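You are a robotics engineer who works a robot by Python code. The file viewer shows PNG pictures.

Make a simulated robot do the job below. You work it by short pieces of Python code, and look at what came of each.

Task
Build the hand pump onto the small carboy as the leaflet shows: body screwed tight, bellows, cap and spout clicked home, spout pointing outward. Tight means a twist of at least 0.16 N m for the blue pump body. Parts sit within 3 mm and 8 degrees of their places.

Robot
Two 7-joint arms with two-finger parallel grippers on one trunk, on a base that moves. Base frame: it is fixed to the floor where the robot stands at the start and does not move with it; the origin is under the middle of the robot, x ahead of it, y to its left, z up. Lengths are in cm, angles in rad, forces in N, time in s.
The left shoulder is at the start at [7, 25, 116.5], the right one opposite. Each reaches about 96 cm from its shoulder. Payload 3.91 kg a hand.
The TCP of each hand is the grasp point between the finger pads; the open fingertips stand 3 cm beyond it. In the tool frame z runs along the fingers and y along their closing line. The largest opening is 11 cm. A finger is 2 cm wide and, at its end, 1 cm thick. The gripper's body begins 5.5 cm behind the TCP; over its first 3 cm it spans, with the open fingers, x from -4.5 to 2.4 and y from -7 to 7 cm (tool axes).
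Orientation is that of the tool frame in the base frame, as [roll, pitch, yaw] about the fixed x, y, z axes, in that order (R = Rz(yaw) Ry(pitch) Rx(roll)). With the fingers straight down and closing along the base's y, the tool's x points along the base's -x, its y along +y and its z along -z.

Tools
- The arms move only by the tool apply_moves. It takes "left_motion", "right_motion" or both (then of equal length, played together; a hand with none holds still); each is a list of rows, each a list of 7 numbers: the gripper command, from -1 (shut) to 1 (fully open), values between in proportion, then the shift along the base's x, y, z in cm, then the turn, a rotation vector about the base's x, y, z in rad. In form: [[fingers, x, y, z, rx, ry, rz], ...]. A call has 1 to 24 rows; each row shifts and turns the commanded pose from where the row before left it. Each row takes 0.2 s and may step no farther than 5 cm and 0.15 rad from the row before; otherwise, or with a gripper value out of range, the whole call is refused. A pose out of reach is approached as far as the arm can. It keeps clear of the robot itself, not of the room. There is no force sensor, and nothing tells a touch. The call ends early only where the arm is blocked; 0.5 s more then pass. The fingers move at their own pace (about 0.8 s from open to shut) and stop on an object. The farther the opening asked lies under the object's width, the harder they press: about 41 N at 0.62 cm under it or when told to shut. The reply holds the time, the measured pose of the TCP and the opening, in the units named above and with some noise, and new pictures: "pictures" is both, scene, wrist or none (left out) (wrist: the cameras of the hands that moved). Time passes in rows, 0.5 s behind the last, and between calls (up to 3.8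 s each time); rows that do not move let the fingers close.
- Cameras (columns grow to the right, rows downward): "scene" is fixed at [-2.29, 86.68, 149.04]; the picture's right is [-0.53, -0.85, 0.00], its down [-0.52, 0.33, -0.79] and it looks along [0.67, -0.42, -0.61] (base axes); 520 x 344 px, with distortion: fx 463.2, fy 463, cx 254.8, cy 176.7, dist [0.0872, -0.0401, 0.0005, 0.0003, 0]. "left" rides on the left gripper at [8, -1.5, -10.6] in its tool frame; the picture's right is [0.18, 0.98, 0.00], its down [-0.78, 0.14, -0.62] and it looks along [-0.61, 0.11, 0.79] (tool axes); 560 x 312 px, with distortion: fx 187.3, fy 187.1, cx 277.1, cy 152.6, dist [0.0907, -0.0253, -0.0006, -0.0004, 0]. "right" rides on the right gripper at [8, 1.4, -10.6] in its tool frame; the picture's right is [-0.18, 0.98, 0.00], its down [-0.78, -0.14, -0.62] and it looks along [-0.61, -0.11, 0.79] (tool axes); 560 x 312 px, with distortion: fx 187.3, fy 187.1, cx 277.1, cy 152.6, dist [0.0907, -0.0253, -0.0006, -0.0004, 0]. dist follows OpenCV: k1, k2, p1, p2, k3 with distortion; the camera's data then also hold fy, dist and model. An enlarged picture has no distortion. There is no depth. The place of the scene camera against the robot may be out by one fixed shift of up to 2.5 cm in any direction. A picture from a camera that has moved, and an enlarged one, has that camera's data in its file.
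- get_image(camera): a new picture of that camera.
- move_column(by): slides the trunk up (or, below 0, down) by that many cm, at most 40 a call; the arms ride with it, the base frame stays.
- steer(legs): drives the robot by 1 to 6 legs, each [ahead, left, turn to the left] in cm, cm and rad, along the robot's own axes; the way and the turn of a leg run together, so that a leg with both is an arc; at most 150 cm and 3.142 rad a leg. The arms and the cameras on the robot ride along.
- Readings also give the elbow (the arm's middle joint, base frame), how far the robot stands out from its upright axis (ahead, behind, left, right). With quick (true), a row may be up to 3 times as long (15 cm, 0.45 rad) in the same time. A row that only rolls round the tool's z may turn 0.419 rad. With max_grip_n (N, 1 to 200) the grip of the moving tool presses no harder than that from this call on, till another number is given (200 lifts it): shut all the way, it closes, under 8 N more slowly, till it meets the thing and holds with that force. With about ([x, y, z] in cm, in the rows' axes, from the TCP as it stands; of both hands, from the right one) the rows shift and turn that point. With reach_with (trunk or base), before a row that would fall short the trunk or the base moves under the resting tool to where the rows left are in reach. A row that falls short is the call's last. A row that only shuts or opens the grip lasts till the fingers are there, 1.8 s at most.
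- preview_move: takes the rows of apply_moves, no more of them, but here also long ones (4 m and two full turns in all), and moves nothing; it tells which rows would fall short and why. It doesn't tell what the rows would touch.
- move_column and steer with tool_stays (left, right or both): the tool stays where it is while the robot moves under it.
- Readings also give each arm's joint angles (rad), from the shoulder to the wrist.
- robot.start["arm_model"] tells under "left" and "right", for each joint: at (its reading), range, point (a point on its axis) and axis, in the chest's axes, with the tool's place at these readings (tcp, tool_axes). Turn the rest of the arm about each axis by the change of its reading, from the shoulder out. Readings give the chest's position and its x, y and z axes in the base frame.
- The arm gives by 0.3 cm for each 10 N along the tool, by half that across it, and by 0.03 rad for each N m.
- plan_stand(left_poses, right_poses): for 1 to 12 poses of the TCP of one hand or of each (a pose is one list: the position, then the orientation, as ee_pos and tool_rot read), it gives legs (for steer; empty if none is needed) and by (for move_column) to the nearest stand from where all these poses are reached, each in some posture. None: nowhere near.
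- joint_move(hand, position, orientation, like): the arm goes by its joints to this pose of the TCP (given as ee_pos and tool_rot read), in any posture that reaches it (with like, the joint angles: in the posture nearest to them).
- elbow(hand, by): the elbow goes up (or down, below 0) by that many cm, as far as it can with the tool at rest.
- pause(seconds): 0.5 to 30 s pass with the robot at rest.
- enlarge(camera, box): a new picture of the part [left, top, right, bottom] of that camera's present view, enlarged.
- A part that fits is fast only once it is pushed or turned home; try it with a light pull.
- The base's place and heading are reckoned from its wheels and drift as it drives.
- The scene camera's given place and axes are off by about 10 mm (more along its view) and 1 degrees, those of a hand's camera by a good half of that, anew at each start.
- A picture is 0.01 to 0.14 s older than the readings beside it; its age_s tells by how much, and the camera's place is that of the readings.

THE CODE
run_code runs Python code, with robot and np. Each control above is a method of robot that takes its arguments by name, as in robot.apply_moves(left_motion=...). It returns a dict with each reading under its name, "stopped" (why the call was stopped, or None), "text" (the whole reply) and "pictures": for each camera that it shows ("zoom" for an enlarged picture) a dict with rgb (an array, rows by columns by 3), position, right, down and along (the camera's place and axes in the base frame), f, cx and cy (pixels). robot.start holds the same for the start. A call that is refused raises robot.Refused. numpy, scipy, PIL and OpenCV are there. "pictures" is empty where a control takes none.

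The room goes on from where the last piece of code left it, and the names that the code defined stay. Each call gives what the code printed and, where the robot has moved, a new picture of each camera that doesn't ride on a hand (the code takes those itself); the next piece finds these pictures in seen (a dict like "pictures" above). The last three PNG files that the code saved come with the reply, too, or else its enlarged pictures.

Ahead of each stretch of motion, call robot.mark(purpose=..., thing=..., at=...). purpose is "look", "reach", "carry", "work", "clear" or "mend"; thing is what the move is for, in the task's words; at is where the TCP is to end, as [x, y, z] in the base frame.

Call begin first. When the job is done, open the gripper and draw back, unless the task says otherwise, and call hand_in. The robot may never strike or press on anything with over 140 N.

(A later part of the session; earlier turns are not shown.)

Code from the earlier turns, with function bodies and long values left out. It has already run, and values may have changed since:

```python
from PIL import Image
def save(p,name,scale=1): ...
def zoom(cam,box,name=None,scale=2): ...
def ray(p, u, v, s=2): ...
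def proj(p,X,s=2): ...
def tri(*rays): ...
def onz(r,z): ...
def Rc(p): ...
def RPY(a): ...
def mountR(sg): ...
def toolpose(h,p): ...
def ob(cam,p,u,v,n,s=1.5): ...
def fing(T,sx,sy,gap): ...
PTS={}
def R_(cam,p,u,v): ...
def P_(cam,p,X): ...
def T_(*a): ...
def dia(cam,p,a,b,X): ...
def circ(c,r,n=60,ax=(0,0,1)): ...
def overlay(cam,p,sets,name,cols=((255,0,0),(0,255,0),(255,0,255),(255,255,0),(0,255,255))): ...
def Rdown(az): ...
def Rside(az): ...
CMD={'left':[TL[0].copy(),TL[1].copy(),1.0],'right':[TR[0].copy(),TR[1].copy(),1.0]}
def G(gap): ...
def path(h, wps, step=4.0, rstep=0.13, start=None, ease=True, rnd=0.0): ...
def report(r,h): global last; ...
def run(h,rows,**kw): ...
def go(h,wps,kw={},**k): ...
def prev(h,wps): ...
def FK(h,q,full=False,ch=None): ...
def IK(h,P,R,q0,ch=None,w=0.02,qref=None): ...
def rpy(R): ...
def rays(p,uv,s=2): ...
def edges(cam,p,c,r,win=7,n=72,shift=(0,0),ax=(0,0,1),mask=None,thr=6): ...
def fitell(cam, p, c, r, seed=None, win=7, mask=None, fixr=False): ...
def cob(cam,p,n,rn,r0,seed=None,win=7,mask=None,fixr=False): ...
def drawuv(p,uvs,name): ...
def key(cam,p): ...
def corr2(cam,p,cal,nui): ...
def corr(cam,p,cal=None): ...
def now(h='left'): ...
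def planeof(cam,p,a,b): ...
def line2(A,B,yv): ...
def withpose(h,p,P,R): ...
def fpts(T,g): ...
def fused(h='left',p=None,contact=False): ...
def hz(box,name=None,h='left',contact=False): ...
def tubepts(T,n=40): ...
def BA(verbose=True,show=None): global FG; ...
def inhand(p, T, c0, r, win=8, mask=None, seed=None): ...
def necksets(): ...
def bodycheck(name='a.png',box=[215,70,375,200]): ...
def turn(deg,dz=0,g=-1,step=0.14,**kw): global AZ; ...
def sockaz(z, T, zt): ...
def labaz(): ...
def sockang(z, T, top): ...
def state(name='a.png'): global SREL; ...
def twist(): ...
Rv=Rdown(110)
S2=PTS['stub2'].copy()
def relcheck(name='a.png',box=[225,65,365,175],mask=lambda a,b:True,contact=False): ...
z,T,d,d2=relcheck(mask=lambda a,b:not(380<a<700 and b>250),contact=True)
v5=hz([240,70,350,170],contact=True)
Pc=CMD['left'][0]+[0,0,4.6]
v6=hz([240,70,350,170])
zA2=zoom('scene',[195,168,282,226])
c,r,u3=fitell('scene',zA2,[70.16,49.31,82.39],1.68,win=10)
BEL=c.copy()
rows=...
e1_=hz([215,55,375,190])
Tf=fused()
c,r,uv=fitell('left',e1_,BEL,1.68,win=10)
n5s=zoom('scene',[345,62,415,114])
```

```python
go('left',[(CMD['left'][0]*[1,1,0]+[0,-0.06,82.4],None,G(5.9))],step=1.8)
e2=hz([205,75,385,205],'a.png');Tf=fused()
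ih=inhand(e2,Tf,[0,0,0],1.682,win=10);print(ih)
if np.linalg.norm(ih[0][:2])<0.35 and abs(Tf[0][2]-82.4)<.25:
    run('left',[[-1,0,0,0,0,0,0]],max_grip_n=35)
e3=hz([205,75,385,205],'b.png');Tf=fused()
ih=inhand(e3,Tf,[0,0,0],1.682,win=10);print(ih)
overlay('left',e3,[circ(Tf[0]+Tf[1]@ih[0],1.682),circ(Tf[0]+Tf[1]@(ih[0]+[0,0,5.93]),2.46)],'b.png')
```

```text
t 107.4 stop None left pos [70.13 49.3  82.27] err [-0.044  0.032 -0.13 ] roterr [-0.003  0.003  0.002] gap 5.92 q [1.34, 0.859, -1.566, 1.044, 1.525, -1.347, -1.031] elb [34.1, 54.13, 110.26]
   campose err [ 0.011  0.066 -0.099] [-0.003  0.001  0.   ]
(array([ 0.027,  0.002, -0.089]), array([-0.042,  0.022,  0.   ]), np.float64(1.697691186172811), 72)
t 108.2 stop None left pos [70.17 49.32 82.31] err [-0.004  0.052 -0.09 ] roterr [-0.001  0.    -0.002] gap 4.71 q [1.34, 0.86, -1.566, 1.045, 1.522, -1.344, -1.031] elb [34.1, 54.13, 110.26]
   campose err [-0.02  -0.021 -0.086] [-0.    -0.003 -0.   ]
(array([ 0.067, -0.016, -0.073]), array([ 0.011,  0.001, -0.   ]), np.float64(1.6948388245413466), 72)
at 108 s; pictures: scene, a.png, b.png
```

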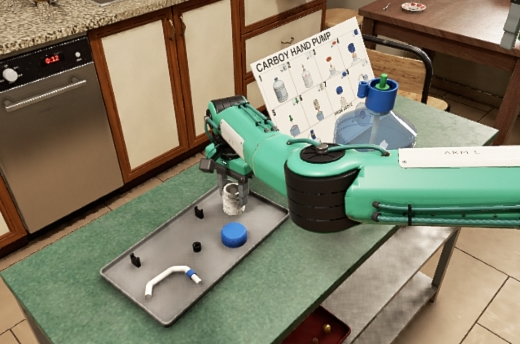

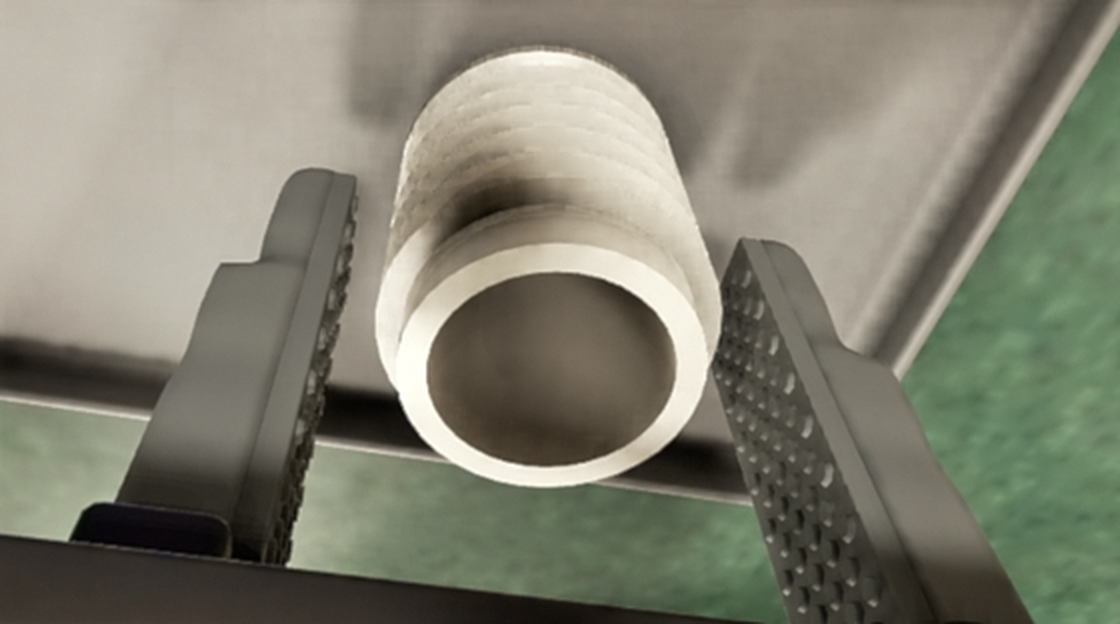

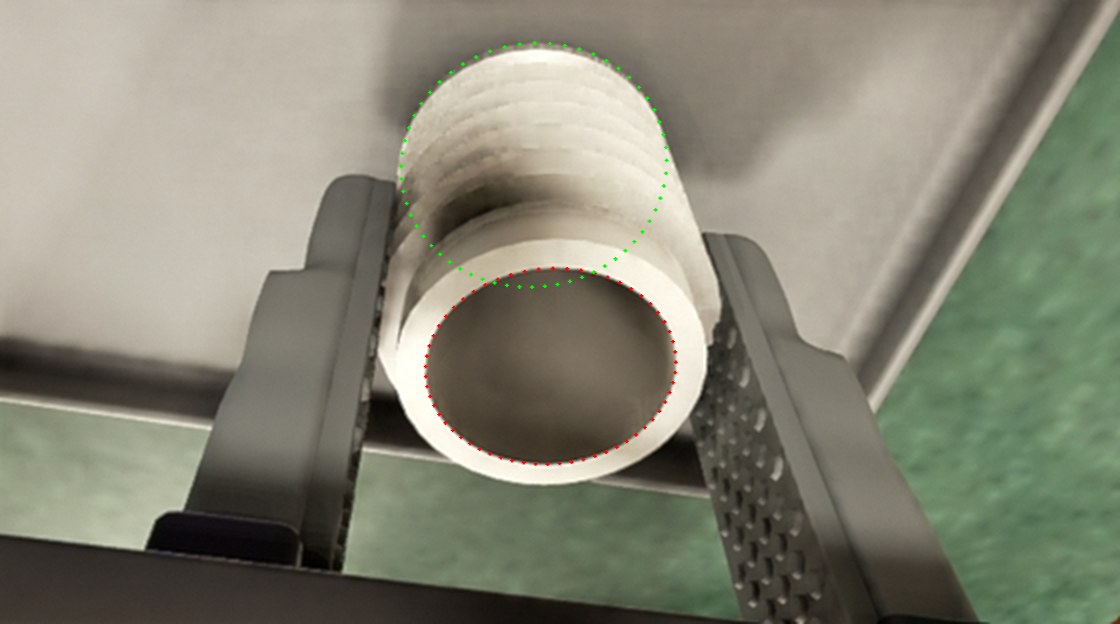

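```python
B2=PTS['btop2'].copy()
tb=B2-Rv@[.06,0,0]
robot.mark(purpose='carry',thing='bellows',at=[float(tb[0]),float(tb[1]),109.4])
P0=CMD['left'][0].copy()
rows=path('left',[(P0+[0,0,5],None,None),(P0+[-2,-3,14],None,None),([61,31,115.3],None,None),([tb[0]+.06,tb[1]-.04,115.3],None,None),([tb[0]+.06,tb[1]-.04,114.0],None,None)],step=3.6,rnd=0.9)
print(robot.preview_move(left_motion=rows)['text'])
run('left',rows)
z=hz([225,45,365,200]);T=fused()
ih=inhand(z,T,[.06,0,-.07],1.682,win=8);print(ih)
c2,r2,uv2=fitell('left',z,PTS['sock2'],.947,win=8,fixr=True);d2=c2-PTS['sock2'];print(d2,len(uv2),'body in tool',T[1].T@(B2+d2-T[0]))
overlay('left',z,[circ(B2+d2,2.95),circ(c2,.95),circ(T[0]+T[1]@(ih[0]+[0,0,5.93]),2.46)],'a.png')
```

```text
every row is in reach
t 111.8 stop None left pos [ 57.93  20.59 113.9 ] err [-0.206 -0.024 -0.1  ] roterr [ 0.     0.003 -0.002] gap 4.71 q [1.819, 0.728, -1.466, 1.717, 1.794, -1.806, -0.197] elb [37.1, 50.27, 123.91]
   campose err [-0.032  0.024 -0.121] [ 0.    -0.     0.001]
(array([ 0.048, -0.014, -0.06 ]), array([ 0.056, -0.016, -0.07 ]), np.float64(1.6803270493982383), 72)
[-0.036 -0.099  0.   ] 70 body in tool [-0.     0.015  8.717]
at 112 s; pictures: scene, a.png
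```

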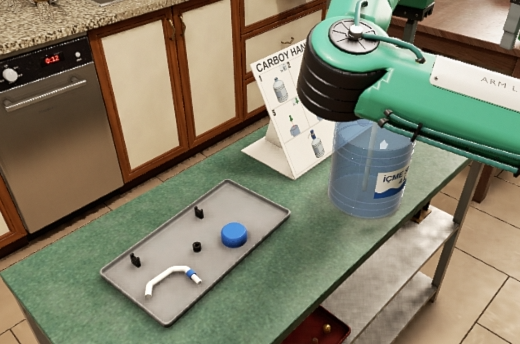

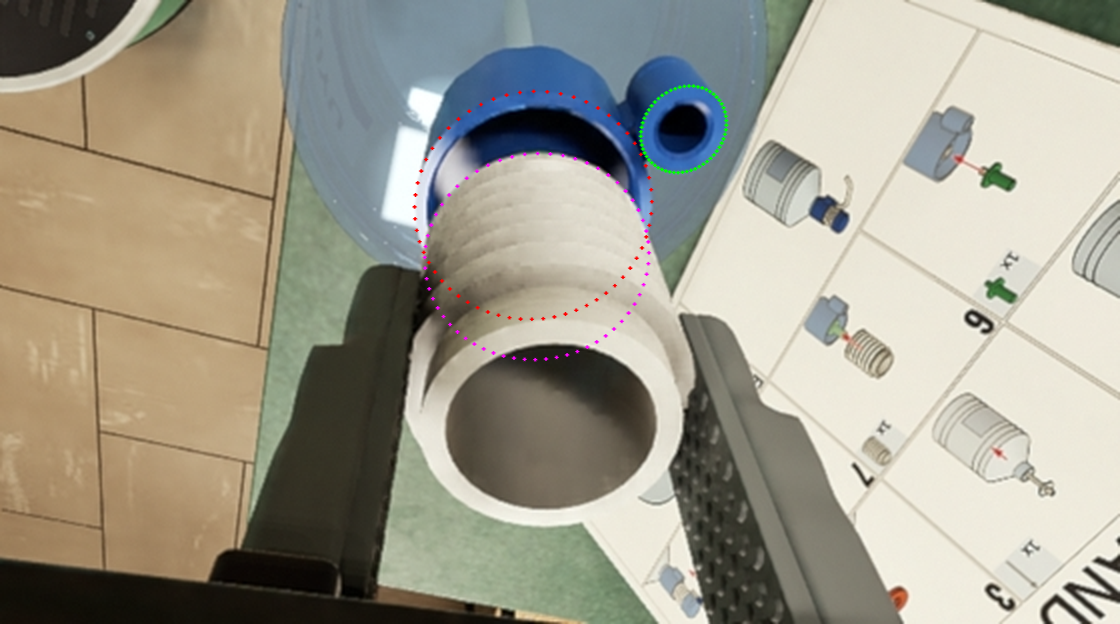

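```python
def belcheck(name='a.png'):
    z=hz([225,55,385,200],contact=True);T=fused(contact=True)
    ih=inhand(z,T,[.06,0,-.07],1.682,win=9)
    c2,r2,uv2=fitell('left',z,PTS['sock2'],.947,win=9);o=corr('left',z)['position'];c3=o+(c2-o)*.947/r2
    top=(T[0]+T[1]@ih[0])
    print('in hand',ih[0],'top z',round(top[2],2),'sock seen-model',c2-PTS['sock2'],'by scale',c3-PTS['sock2'],'body in tool',T[1].T@(B2+c2-PTS['sock2']-T[0]))
    overlay('left',z,[circ(c2,.95),circ(top,1.682)],name);return z,T
c=CMD['left'][0].copy()
go('left',[([c[0]-.02,c[1]-.03,111.6],None,None),([c[0]-.02,c[1]-.03,109.9],None,None)],step=0.8)
belcheck();
```

```text
t 113.5 stop None left pos [ 58.08  20.61 109.76] err [-0.036  0.026 -0.14 ] roterr [0.    0.003 0.   ] gap 4.71 q [1.763, 0.745, -1.499, 1.756, 1.745, -1.742, -0.19] elb [37.15, 50.61, 122.45]
   campose err [-0.02   0.102 -0.066] [0.002 0.    0.001]
in hand [ 0.045 -0.013 -0.056] top z 109.83 sock seen-model [-0.052 -0.01   0.   ] by scale [-0.019 -0.024 -0.071] body in tool [ 0.091 -0.044  4.571]
at 114 s; pictures: scene, a.png
```

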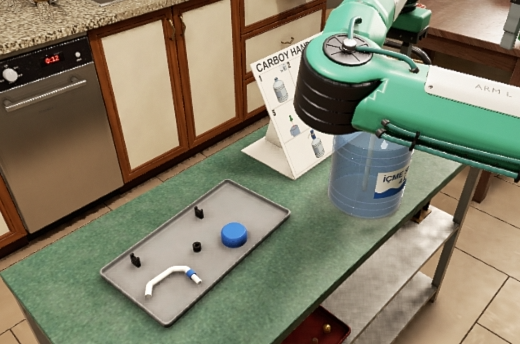

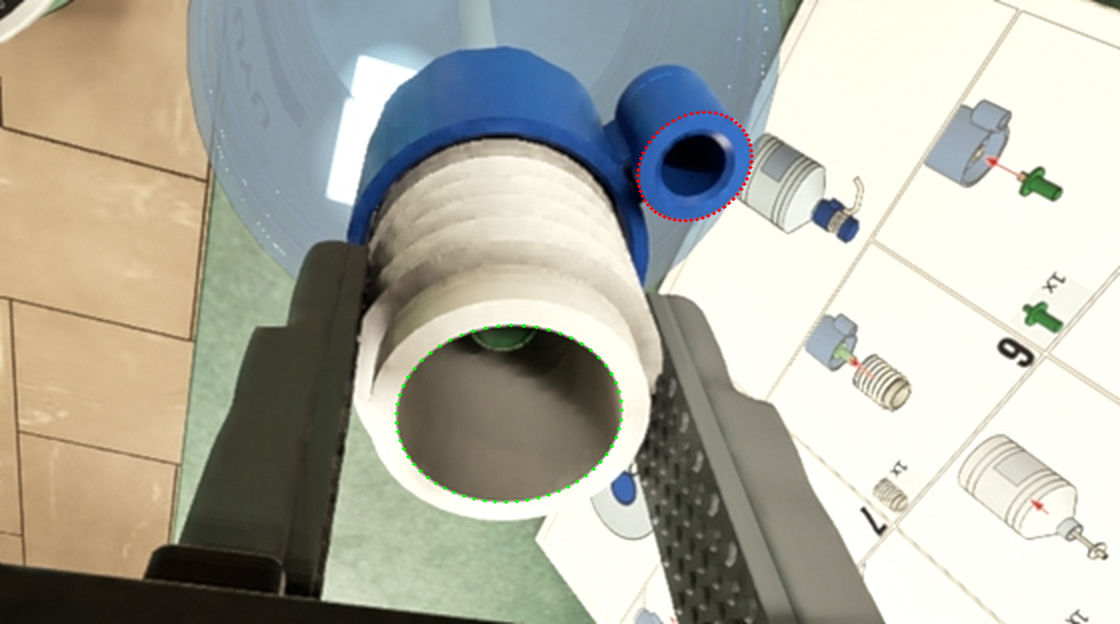

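```python
robot.mark(purpose='work',thing='bellows',at=[58.08,20.65,109.4])
run('left',[[-1,0,0,-0.3,0,0,0]]*4)
belcheck();print(last['chest axes'])
```

```text
t 114.5 stop None left pos [ 57.9   20.57 109.57] err [-0.216 -0.014  0.87 ] roterr [ 0.003 -0.004  0.001] gap 4.71 q [1.756, 0.745, -1.499, 1.758, 1.735, -1.738, -0.192] elb [37.31, 50.62, 122.38]
   campose err [-0.034  0.009  0.814] [ 0.005 -0.004  0.001]
in hand [ 0.047 -0.012 -0.062] top z 109.62 sock seen-model [-0.145 -0.1    0.   ] by scale [-0.135 -0.104 -0.02 ] body in tool [ 0.032 -0.033  4.355]
[[1.0, 0.0001, -0.0027], [-0.0001, 1.0, -0.0008], [0.0027, 0.0008, 1.0]]
at 115 s; pictures: scene, a.png
```

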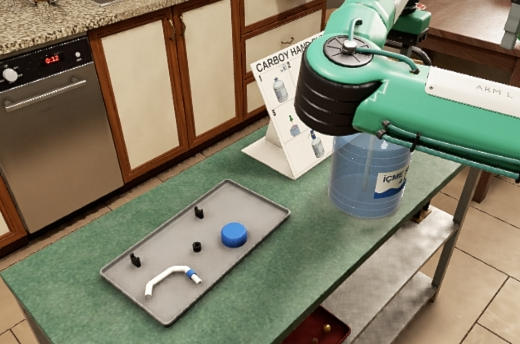

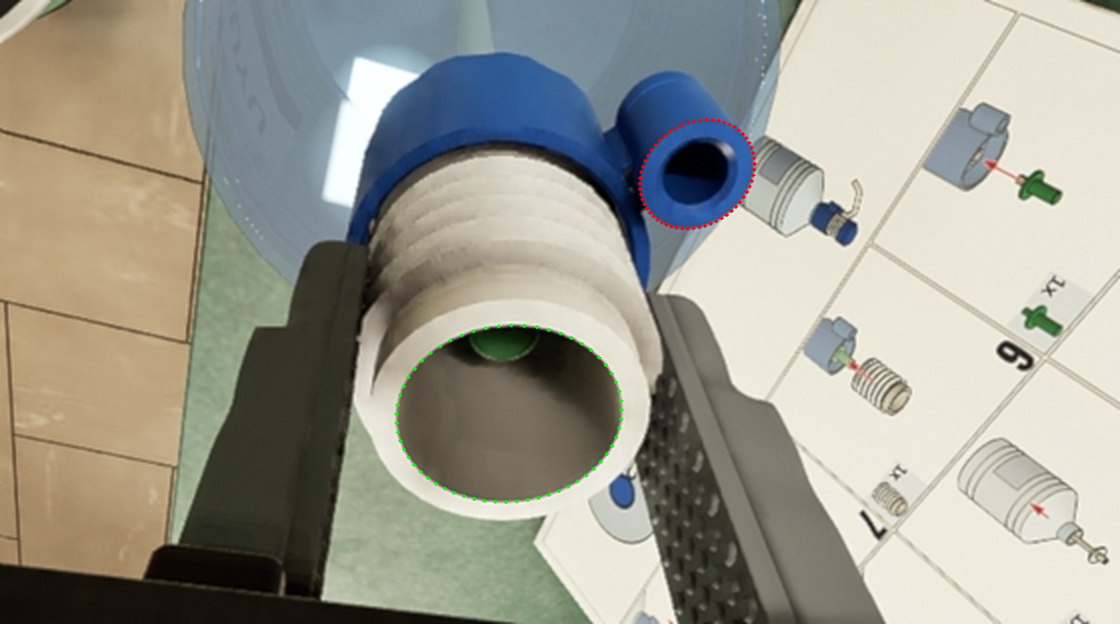

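```python
dz=109.57+0.35-CMD['left'][0][2]
run('left',[[-1,0,0,dz*.4,0,0,0],[-1,0,0,dz*.35,0,0,0],[-1,0,0,dz*.25,0,0,0]])
belcheck();print(last['chest axes'])
```

```text
t 115.3 stop None left pos [ 57.93  20.57 109.57] err [-0.186 -0.014 -0.35 ] roterr [ 0.004 -0.002  0.002] gap 4.71 q [1.758, 0.745, -1.496, 1.758, 1.738, -1.744, -0.188] elb [37.32, 50.87, 121.95]
   campose err [ 0.17   0.041 -0.342] [ 0.003 -0.     0.   ]
in hand [ 0.047 -0.013 -0.059] top z 109.63 sock seen-model [-0.09  -0.098  0.   ] by scale [-0.091 -0.097  0.002] body in tool [ 0.029 -0.033  4.368]
[[1.0, -0.0001, -0.0041], [0.0001, 1.0, -0.0012], [0.0041, 0.0012, 1.0]]
at 115 s; pictures: scene, a.png
```

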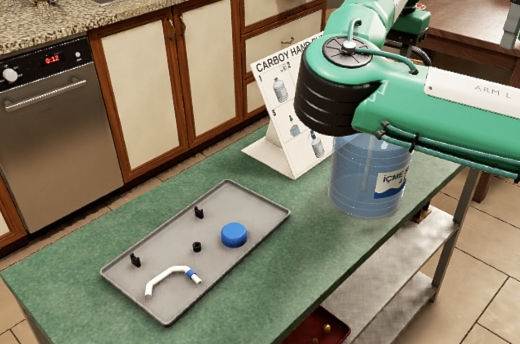

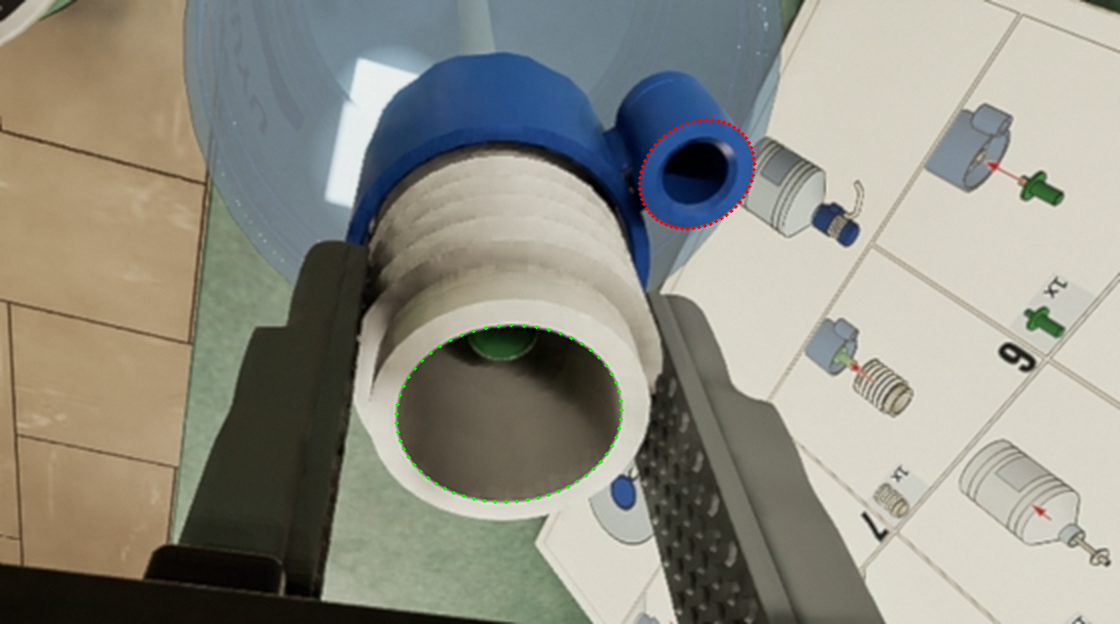

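```python
Pc=CMD['left'][0]*[1,1,0]+[0,0,114.6]
robot.mark(purpose='clear',thing='bellows',at=[float(x) for x in Pc])
rows=[[G(5.6),0,0,-0.3,0,0,0],[G(6.8),0,0,0,0,0,0]]
rows+=path('left',[(Pc,None,G(6.8))],step=2.2,start=(CMD['left'][0]+[0,0,-.3],CMD['left'][1],G(6.8)))
run('left',rows)
e5=hz([230,45,370,175]);Tf=fused()
PTS['bel2']=np.array([B2[0],B2[1],109.6])
u1=cob('left',e5,'bel2','bel_in',1.682,win=10);u2=cob('left',e5,'sock2','sock_out',.95,win=8);drawuv(e5,[u1,u2],'a.png')
zB2=zoom('scene',[175,218,262,276]);overlay('scene',zB2,[circ(PTS['captop'],2.4)],'b.png')
```

```text
t 117.0 stop None left pos [ 57.98  20.76 114.58] err [-0.136  0.176 -0.02 ] roterr [ 0.003 -0.     0.002] gap 6.8 q [1.829, 0.724, -1.468, 1.707, 1.801, -1.815, -0.201] elb [37.43, 50.05, 124.78]
   campose err [-0.045  0.039 -0.022] [0.003 0.001 0.001]
left bel2 bel_in [ 57.972  20.689 109.6  ] 1.679 72
left sock2 sock_out [ 59.694  24.296 105.797] 0.951 72
at 117 s; pictures: scene, a.png, b.png
```

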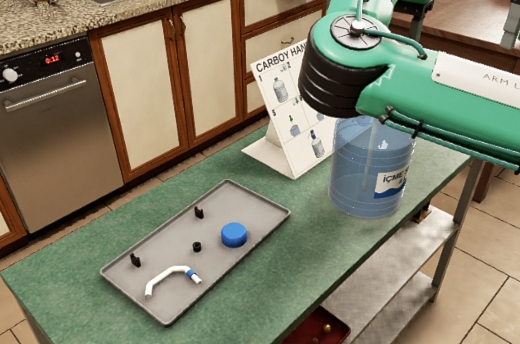

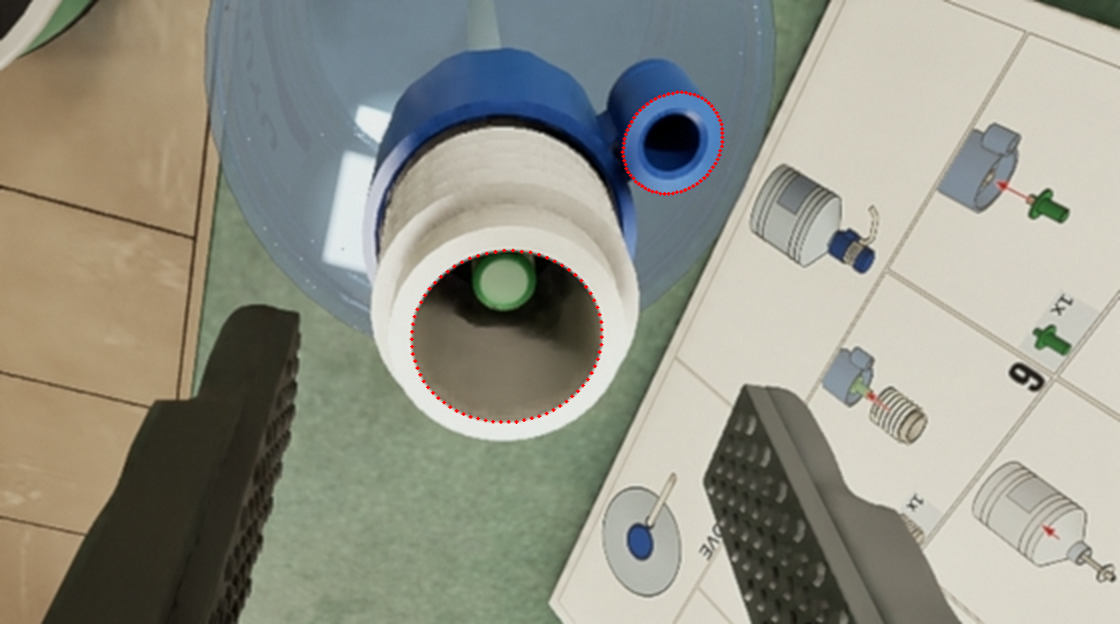

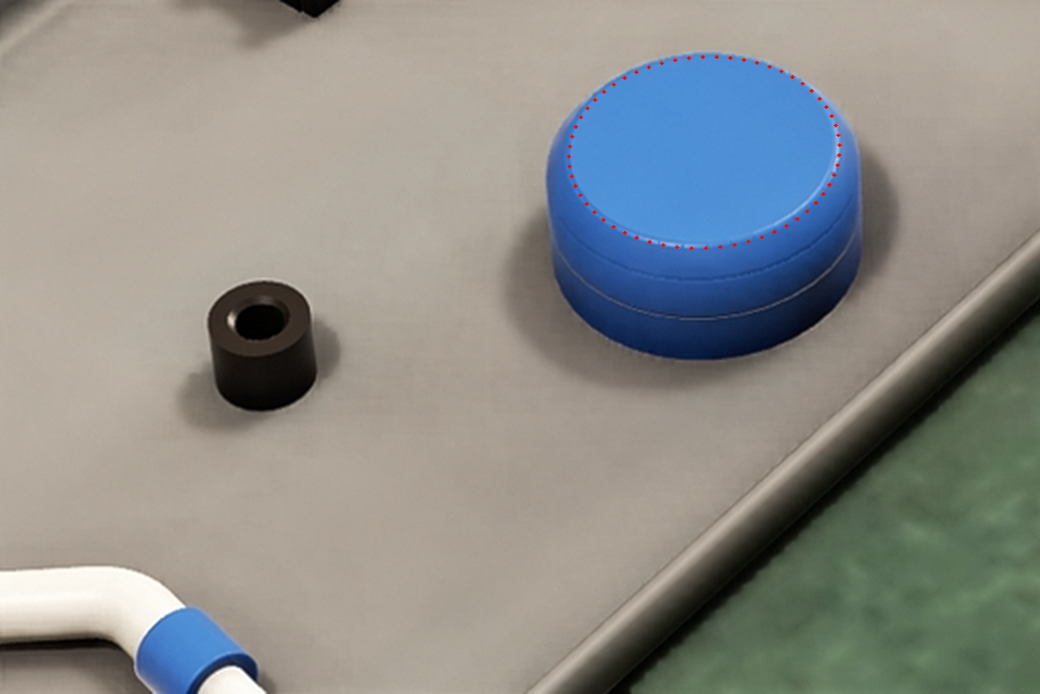

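```python
C=PTS['captop'].copy();Rcp=Rdown(165)
robot.mark(purpose='reach',thing='blue cap',at=[float(C[0]),float(C[1]),79.8])
rows=path('left',[([58.6,29,115],Rdown(120),None),([C[0]-.3,C[1]-2.5,94],Rdown(160),None),([C[0]+.06,C[1],89],Rcp,None),([C[0]+.06,C[1],84.5],Rcp,None)],step=3.8,rnd=1.2)
print(robot.preview_move(left_motion=rows)['text'])
run('left',rows)
k1=hz([215,55,375,190]);Tf=fused()
overlay('left',k1,[circ(C,2.4),circ([C[0],C[1],76.43],2.8),circ([C[0],C[1],78.2],2.8)],'a.png');print(Tf[1].T@(C-Tf[0]))
n6s=zoom('scene',[345,50,420,110]);u1=cob('scene',n6s,'bel2','bel_in',1.682,win=8);u2=cob('scene',n6s,'sock2','sock_out',.95,win=7);drawuv(n6s,[u1,u2],'b.png')
```

```text
every row is in reach
t 120.9 stop None left pos [61.72 54.22 84.29] err [-0.024  0.235 -0.21 ] roterr [-0.001  0.002 -0.002] gap 6.8 q [1.395, 1.117, -1.656, 1.337, 1.55, -1.314, -0.038] elb [26.16, 59.98, 113.19]
   campose err [-0.047  0.174 -0.085] [-0.     0.004 -0.002]
[-0.023 -0.16   5.512]
scene bel2 bel_in [ 58.092  20.685 109.6  ] 1.685 72
scene sock2 sock_out [ 59.782  24.329 105.797] 0.946 66
at 121 s; pictures: scene, a.png, b.png
```

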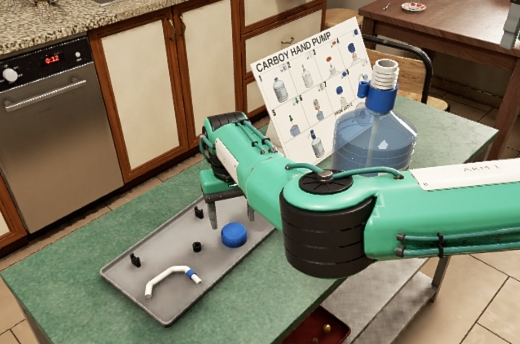

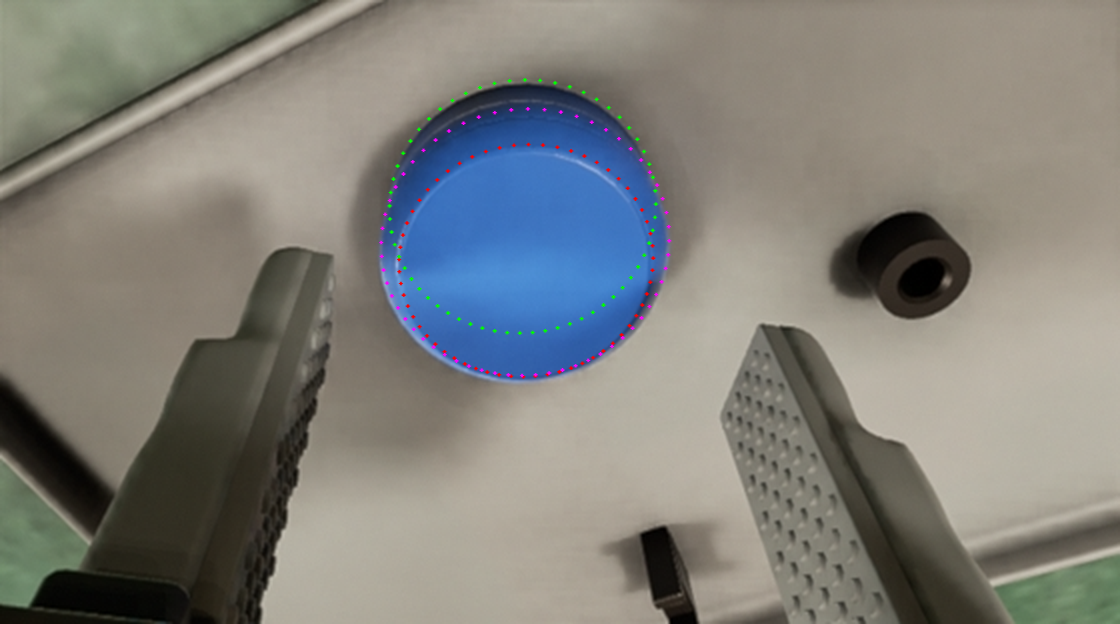

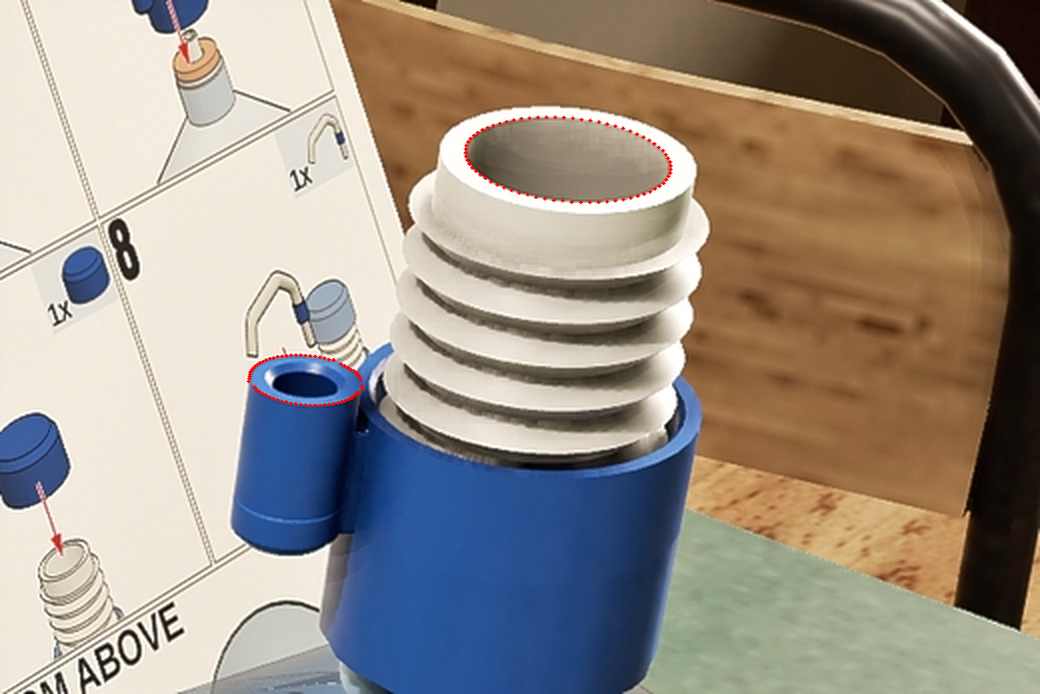

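```python
BA(show=['bel2','btop2','sock2','stub2'])
go('left',[([C[0]+.12,C[1]-.04,79.85],None,G(6.5))],step=1.7)
k2=hz([205,75,385,205]);Tf=fused()
def capsets(T,c): 
    o=T[0]+T[1]@np.array(c,float);return [circ(o,2.4),circ(o-[0,0,2.42],2.78),circ(o-[0,0,1.42],2.78)]
ct=Tf[1].T@(C-Tf[0]);print(ct);overlay('left',k2,capsets(Tf,ct),'a.png')
if np.linalg.norm(ct[:2])<0.3 and abs(Tf[0][2]-79.8)<.25:
    run('left',[[-1,0,0,0,0,0,0]],max_grip_n=35)
k3=hz([205,75,385,205]);Tf=fused();ct=Tf[1].T@(C-Tf[0]);print(ct)
overlay('left',k3,capsets(Tf,[0,0,ct[2]]),'b.png')
```

```text
scene [-0.166 -0.166  1.215] [-0.067 -1.132  0.005] sd [0.097 0.105 0.09 ] [0.061 0.058 0.059]
left [-0.808 -0.255  0.962] [-0.461 -0.774  0.097] sd [0.032 0.039 0.052] [0.113 0.102 0.099]
right [ 0.201  0.057 -0.007] [0.044 0.21  0.024] sd [0.061 0.069 0.065] [0.227 0.192 0.105]
FG [0.976 2.94  0.082] {'bel_in': 1.682, 'body_out': 2.95, 'hole': 0.86, 'sock_out': 0.949, 'stub_in': 0.429, 'wash_out': 2.249}
bel2 [ 58.045  20.722 109.627] [0.053 0.055 0.054]
btop2 [ 58.039  20.717 105.212] [0.049 0.05  0.055]
sock2 [ 59.776  24.324 105.802] [0.049 0.047 0.054]
stub2 [ 58.082  20.662 104.43 ] [0.051 0.053 0.057]
nui [ 25.57  43.3  137.63] [ 0.055  0.015 -0.028] [ 0.337 -1.243  0.319]
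nui [ 50.71  37.75 114.03] [-0.046 -0.009 -0.028] [-0.769 -0.114  0.489]
nui [ 50.93  16.78 123.87] [-0.031 -0.061 -0.025] [-0.589  0.152  1.313]
nui [ 51.13  16.69 121.14] [ 0.022  0.062 -0.003] [1.331 0.429 0.108]
nui [ 51.15  16.66 116.17] [-0.004  0.013 -0.001] [-0.782 -0.112  0.303]
nui [51.29 56.96 90.07] [-0.04   0.047  0.043] [-0.769 -0.7   -0.036]
nui [51.39 57.02 95.1 ] [-0.018  0.001 -0.017] [ 0.009 -0.346 -0.664]
nui [ 53.92  27.67 125.21] [ 0.06   0.016 -0.011] [-0.406  1.037  0.199]
nui [ 54.09  27.88 123.25] [ 0.004 -0.024  0.017] [ 0.232  0.218 -0.491]
nui [ 60.11  28.59 121.56] [ 0.026 -0.027 -0.031] [0.326 0.147 0.284]
nui [66.07 37.24 98.01] [ 0.013 -0.041  0.022] [0.94  0.257 0.039]
nui [66.21 37.16 91.59] [ 0.053 -0.001  0.065] [ 0.156  0.444 -0.173]
nui [ 76.58  46.99 104.57] [ 0.027 -0.004 -0.041] [-0.713  1.754  0.034]
nui [ 34.15   5.91 129.25] [ 0.015 -0.001  0.006] [0.381 0.401 1.482]
cost 43.56353521190284 2879
t 122.5 stop None left pos [61.83 54.14 79.89] err [0.026 0.195 0.04 ] roterr [-0.001  0.002 -0.002] gap 6.56 q [1.314, 1.079, -1.656, 1.283, 1.541, -1.239, -0.051] elb [27.13, 59.76, 111.47]
   campose err [ 0.122  0.261 -0.154] [ 0.001  0.005 -0.001]
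[ 0.119 -0.156  0.987]
t 123.5 stop None left pos [61.8  54.12 79.91] err [-0.004  0.175  0.06 ] roterr [-0.     0.004 -0.002] gap 5.43 q [1.314, 1.079, -1.656, 1.281, 1.541, -1.241, -0.051] elb [27.13, 59.76, 111.47]
   campose err [ 0.088  0.244 -0.125] [ 0.001  0.007 -0.002]
[ 0.098 -0.135  1.004]
at 123 s; pictures: scene, a.png, b.png
```

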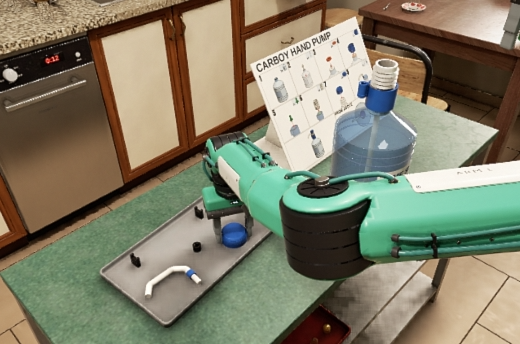

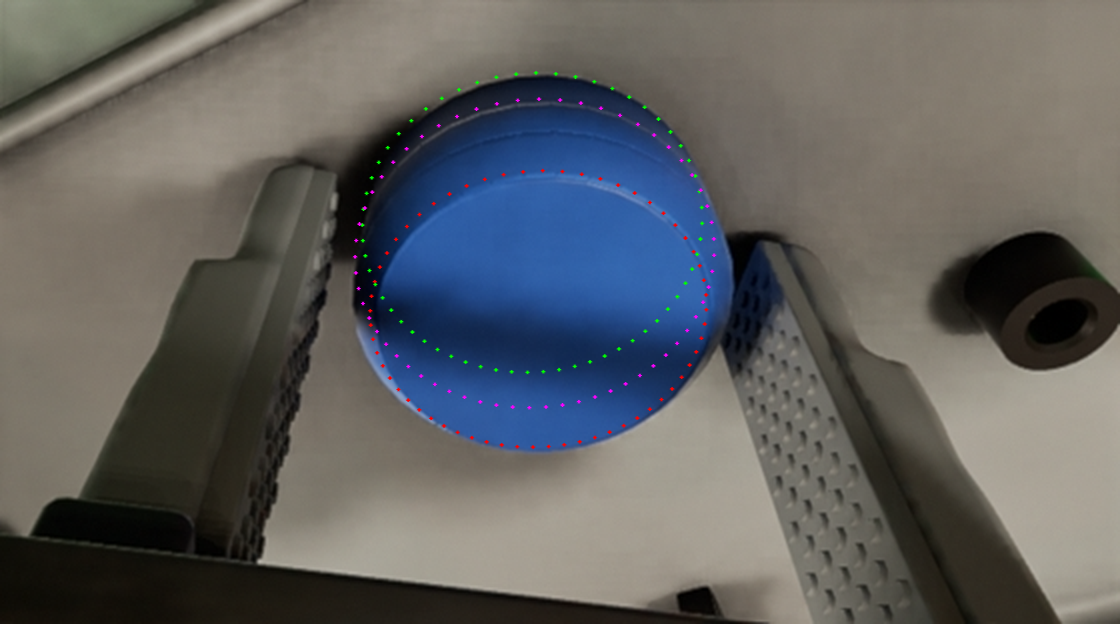

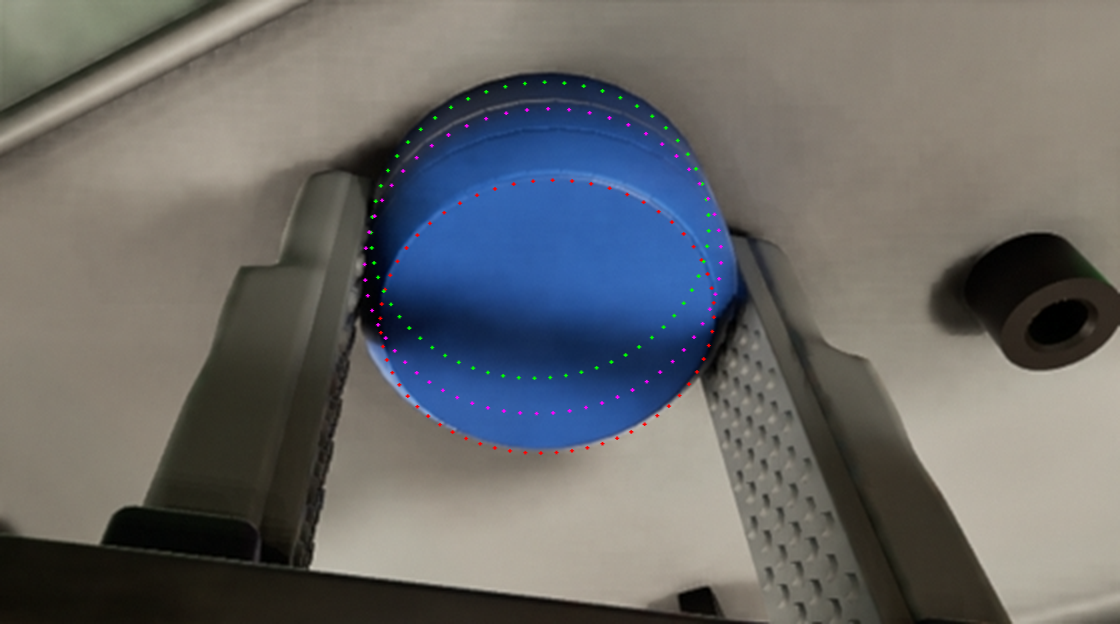

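```python
E=PTS['bel2'].copy();tc=E-Rcp@[.11,0,0]
robot.mark(purpose='carry',thing='blue cap',at=[float(tc[0]),float(tc[1]),112.0])
P0=CMD['left'][0].copy()
rows=path('left',[(P0+[0,0,4],None,None),(P0+[-.6,-3,14],None,None),([59.2,31,116.2],None,None),([tc[0]+.08,tc[1]-.04,116.5],None,None),([tc[0]+.08,tc[1]-.04,115.8],None,None)],step=3.6,rnd=0.9)
print(robot.preview_move(left_motion=rows)['text'])
run('left',rows)
k4=hz([220,50,380,180]);T=fused()
c2,r2,uv2=fitell('left',k4,PTS['sock2'],.949,win=8,fixr=True);print(c2-PTS['sock2'],len(uv2))
print('bel in tool',T[1].T@(E-T[0]))
overlay('left',k4,[circ(E,2.12),circ(PTS['btop2'],2.95),circ(PTS['sock2'],.95)]+capsets(T,[.11,0,1.0])[:2],'a.png')
```

```text
every row is in reach
t 127.2 stop None left pos [ 58.26  20.65 115.76] err [ 0.029 -0.003 -0.04 ] roterr [ 0.001  0.004 -0.002] gap 5.43 q [1.843, 0.719, -1.468, 1.689, 1.813, -1.824, 0.747] elb [37.23, 49.93, 125.31]
   campose err [ 0.128  0.21  -0.004] [ 0.001  0.004 -0.002]
[-0.018 -0.114  0.   ] 33
bel in tool [ 0.202 -0.034  6.151]
at 127 s; pictures: scene, a.png
```

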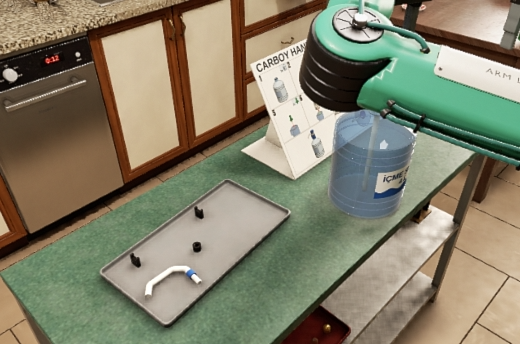

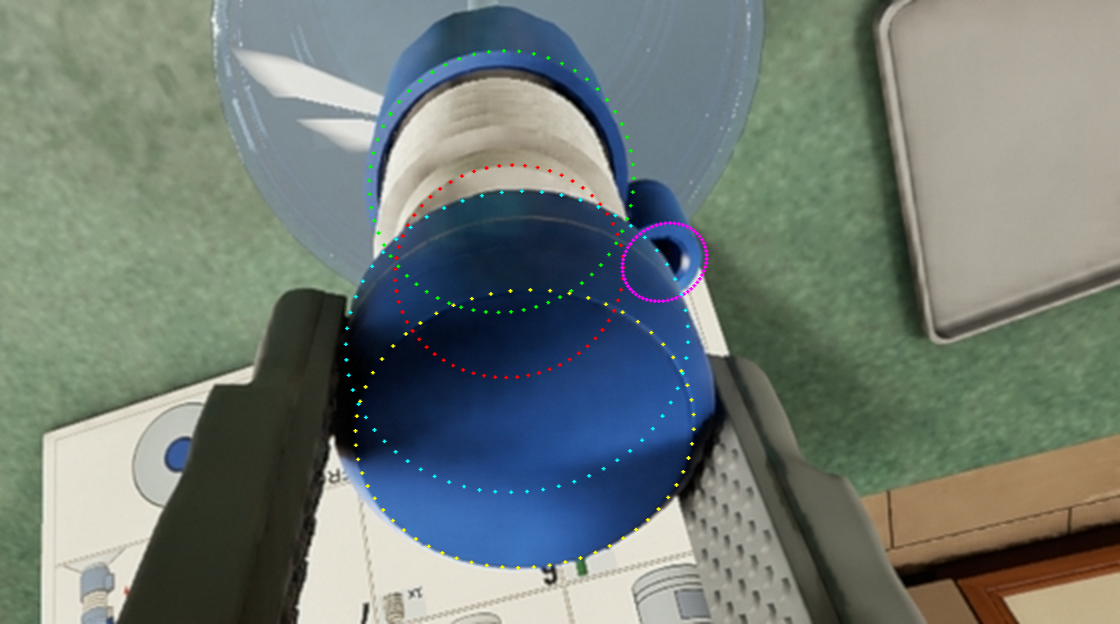

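```python
c=CMD['left'][0]+[-.09,-.08,0]
go('left',[([c[0],c[1],113.8],None,None),([c[0],c[1],112.45],None,None)],step=0.8)
def capcheck(name='a.png'):
    z=hz([220,50,380,180],contact=True);T=fused(contact=True)
    c2,r2,uv2=fitell('left',z,PTS['btop2'],2.95,win=6,fixr=True,mask=lambda a,b:b<215);print('body seen-model',c2-PTS['btop2'],len(uv2),'bel in tool',T[1].T@(E+c2-PTS['btop2']-T[0]))
    overlay('left',z,[circ(PTS['btop2'],2.95),circ(PTS['sock2'],.95)]+capsets(T,[.11,0,1.0])[:2],name);return z
k5=capcheck()
```

```text
t 128.7 stop None left pos [ 58.06  20.66 112.36] err [-0.081  0.087 -0.09 ] roterr [ 0.001  0.002 -0.002] gap 5.43 q [1.815, 0.735, -1.504, 1.73, 1.789, -1.768, 0.757] elb [37.02, 50.45, 124.03]
   campose err [ 0.025  0.054 -0.098] [-0.001  0.004 -0.001]
body seen-model [-0.032 -0.034  0.   ] 24 bel in tool [0.068 0.016 2.732]
at 129 s; pictures: scene, a.png
```

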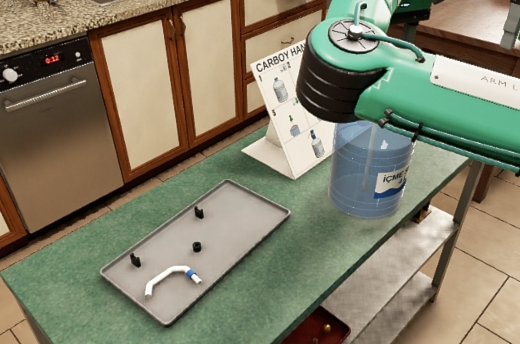

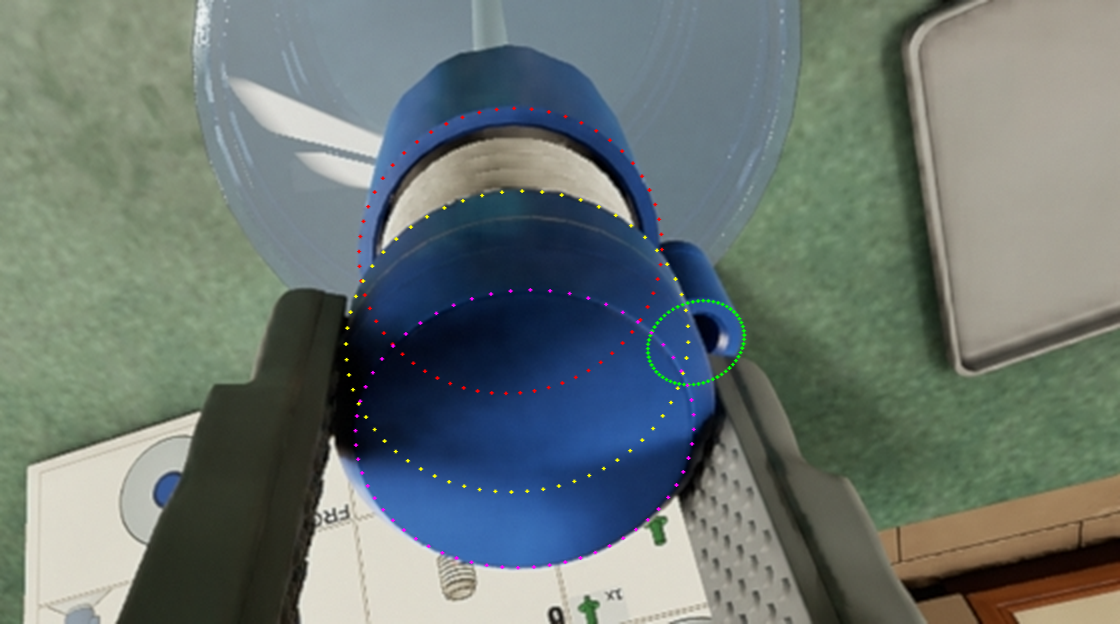

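```python
robot.mark(purpose='work',thing='blue cap',at=[58.1,20.66,112.05])
run('left',[[-1,0,0,-0.3,0,0,0]]*4)
k6=capcheck();print(last['chest axes'])
```

```text
t 129.8 stop None left pos [ 58.02  20.66 112.08] err [-0.121  0.087  0.83 ] roterr [-0.001 -0.001 -0.001] gap 5.43 q [1.806, 0.738, -1.504, 1.73, 1.778, -1.761, 0.754] elb [37.12, 50.38, 124.11]
   campose err [0.102 0.067 0.814] [-0.001 -0.003 -0.003]
body seen-model [-0.048 -0.067  0.   ] 22 bel in tool [ 0.07  -0.018  2.45 ]
[[1.0, 0.0, -0.0027], [0.0, 1.0, -0.0006], [0.0027, 0.0006, 1.0]]
at 130 s; pictures: scene, a.png
```

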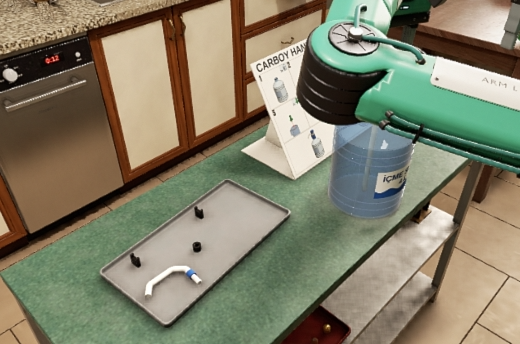

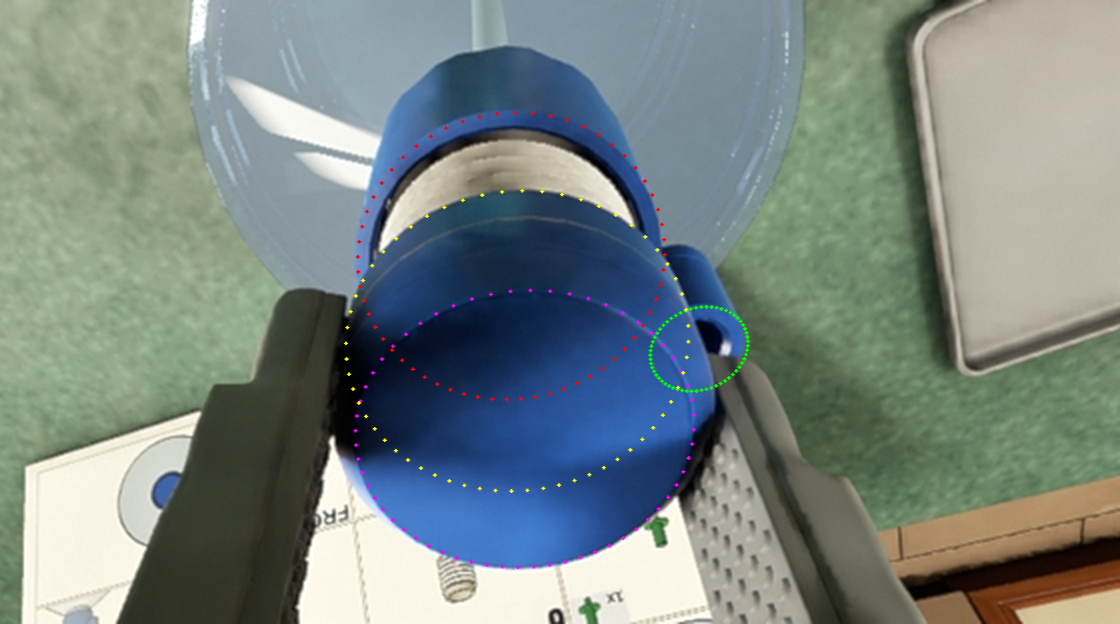

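```python
dz=112.08+0.35-CMD['left'][0][2]
run('left',[[-1,0,0,dz*.4,0,0,0],[-1,0,0,dz*.35,0,0,0],[-1,0,0,dz*.25,0,0,0]])
k7=capcheck();print(last['chest axes'])
zC2=zoom('scene',[130,250,217,308],'b.png')
```

```text
t 130.9 stop None left pos [ 58.07  20.66 112.38] err [-0.071  0.087 -0.05 ] roterr [-0.002  0.002 -0.001] gap 5.43 q [1.81, 0.738, -1.499, 1.731, 1.785, -1.768, 0.757] elb [36.86, 50.3, 124.02]
   campose err [-0.031  0.119 -0.159] [-0.     0.001 -0.003]
body seen-model [-0.062 -0.092  0.   ] 28 bel in tool [ 0.095 -0.07   2.763]
[[1.0, 0.0, -0.0042], [0.0, 1.0, -0.001], [0.0042, 0.001, 1.0]]
at 131 s; pictures: scene, a.png, b.png
```

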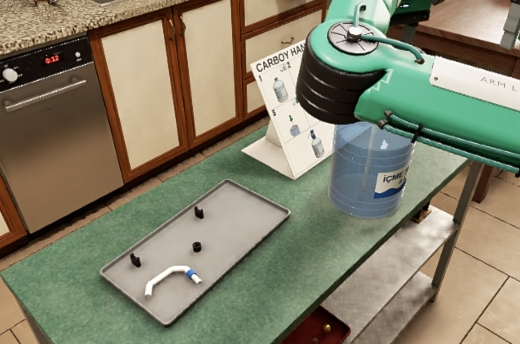

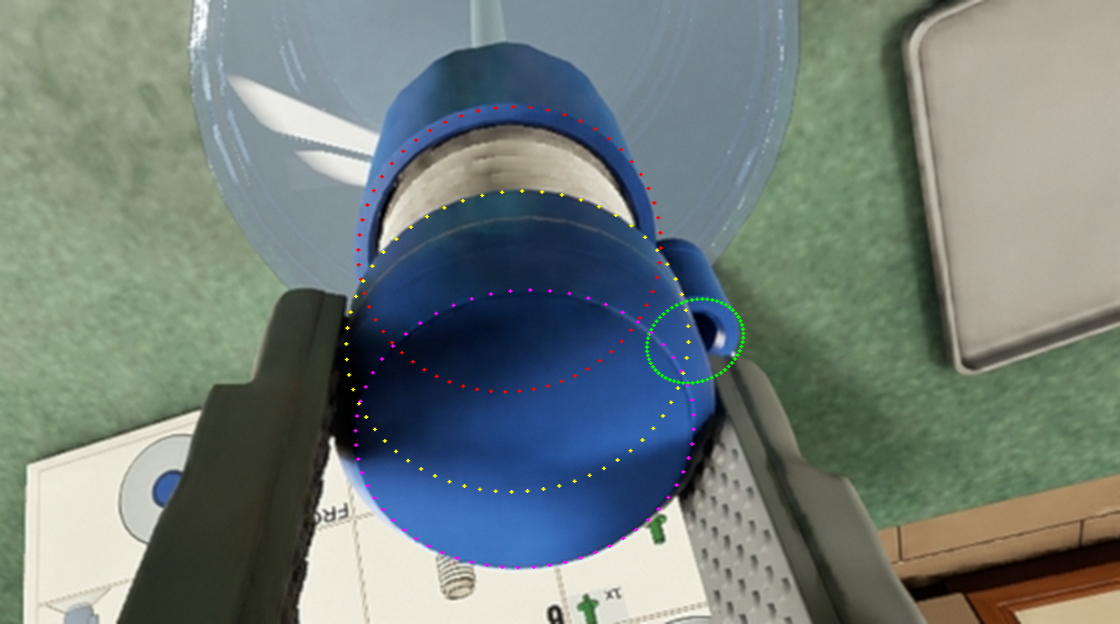

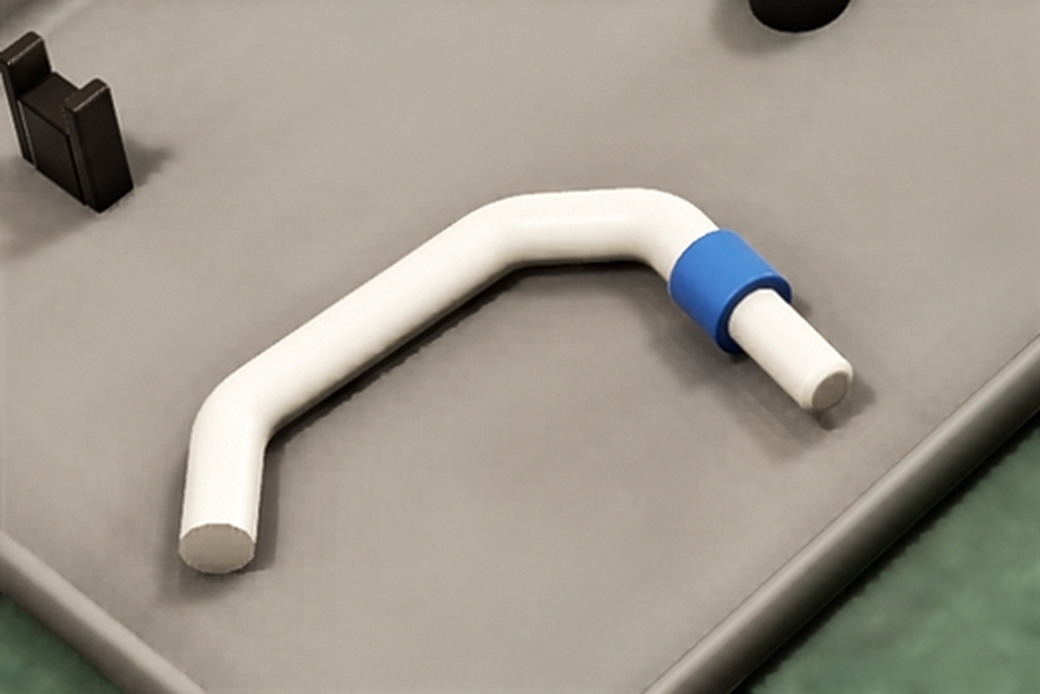

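```python
robot.mark(purpose='mend',thing='blue cap',at=[58.1,20.66,113.6])
run('left',[[-1,0,0,0.4,0,0,0],[-1,0,0,0.5,0,0,0],[-1,0,0,0.35,0,0,0]])
k8=capcheck()
T=fused()
ims=[np.array(Image.fromarray(k['rgb'][15:130,160:350]).resize((570,345),Image.LANCZOS)) for k in (k5,k6,k7,k8)]
Image.fromarray(np.vstack([np.hstack(ims[:2]),np.hstack(ims[2:])])).save('b.png')
```

```text
t 132.5 stop None left pos [ 58.13  20.7  113.58] err [-0.011  0.127 -0.1  ] roterr [ 0.002  0.005 -0.001] gap 5.43 q [1.824, 0.73, -1.489, 1.717, 1.798, -1.791, 0.756] elb [37.33, 50.25, 124.18]
   campose err [-0.103  0.126 -0.003] [ 0.001  0.004 -0.004]
body seen-model [-0.002  0.003  0.   ] 31 bel in tool [0.055 0.006 3.973]
at 133 s; pictures: scene, a.png, b.png
```

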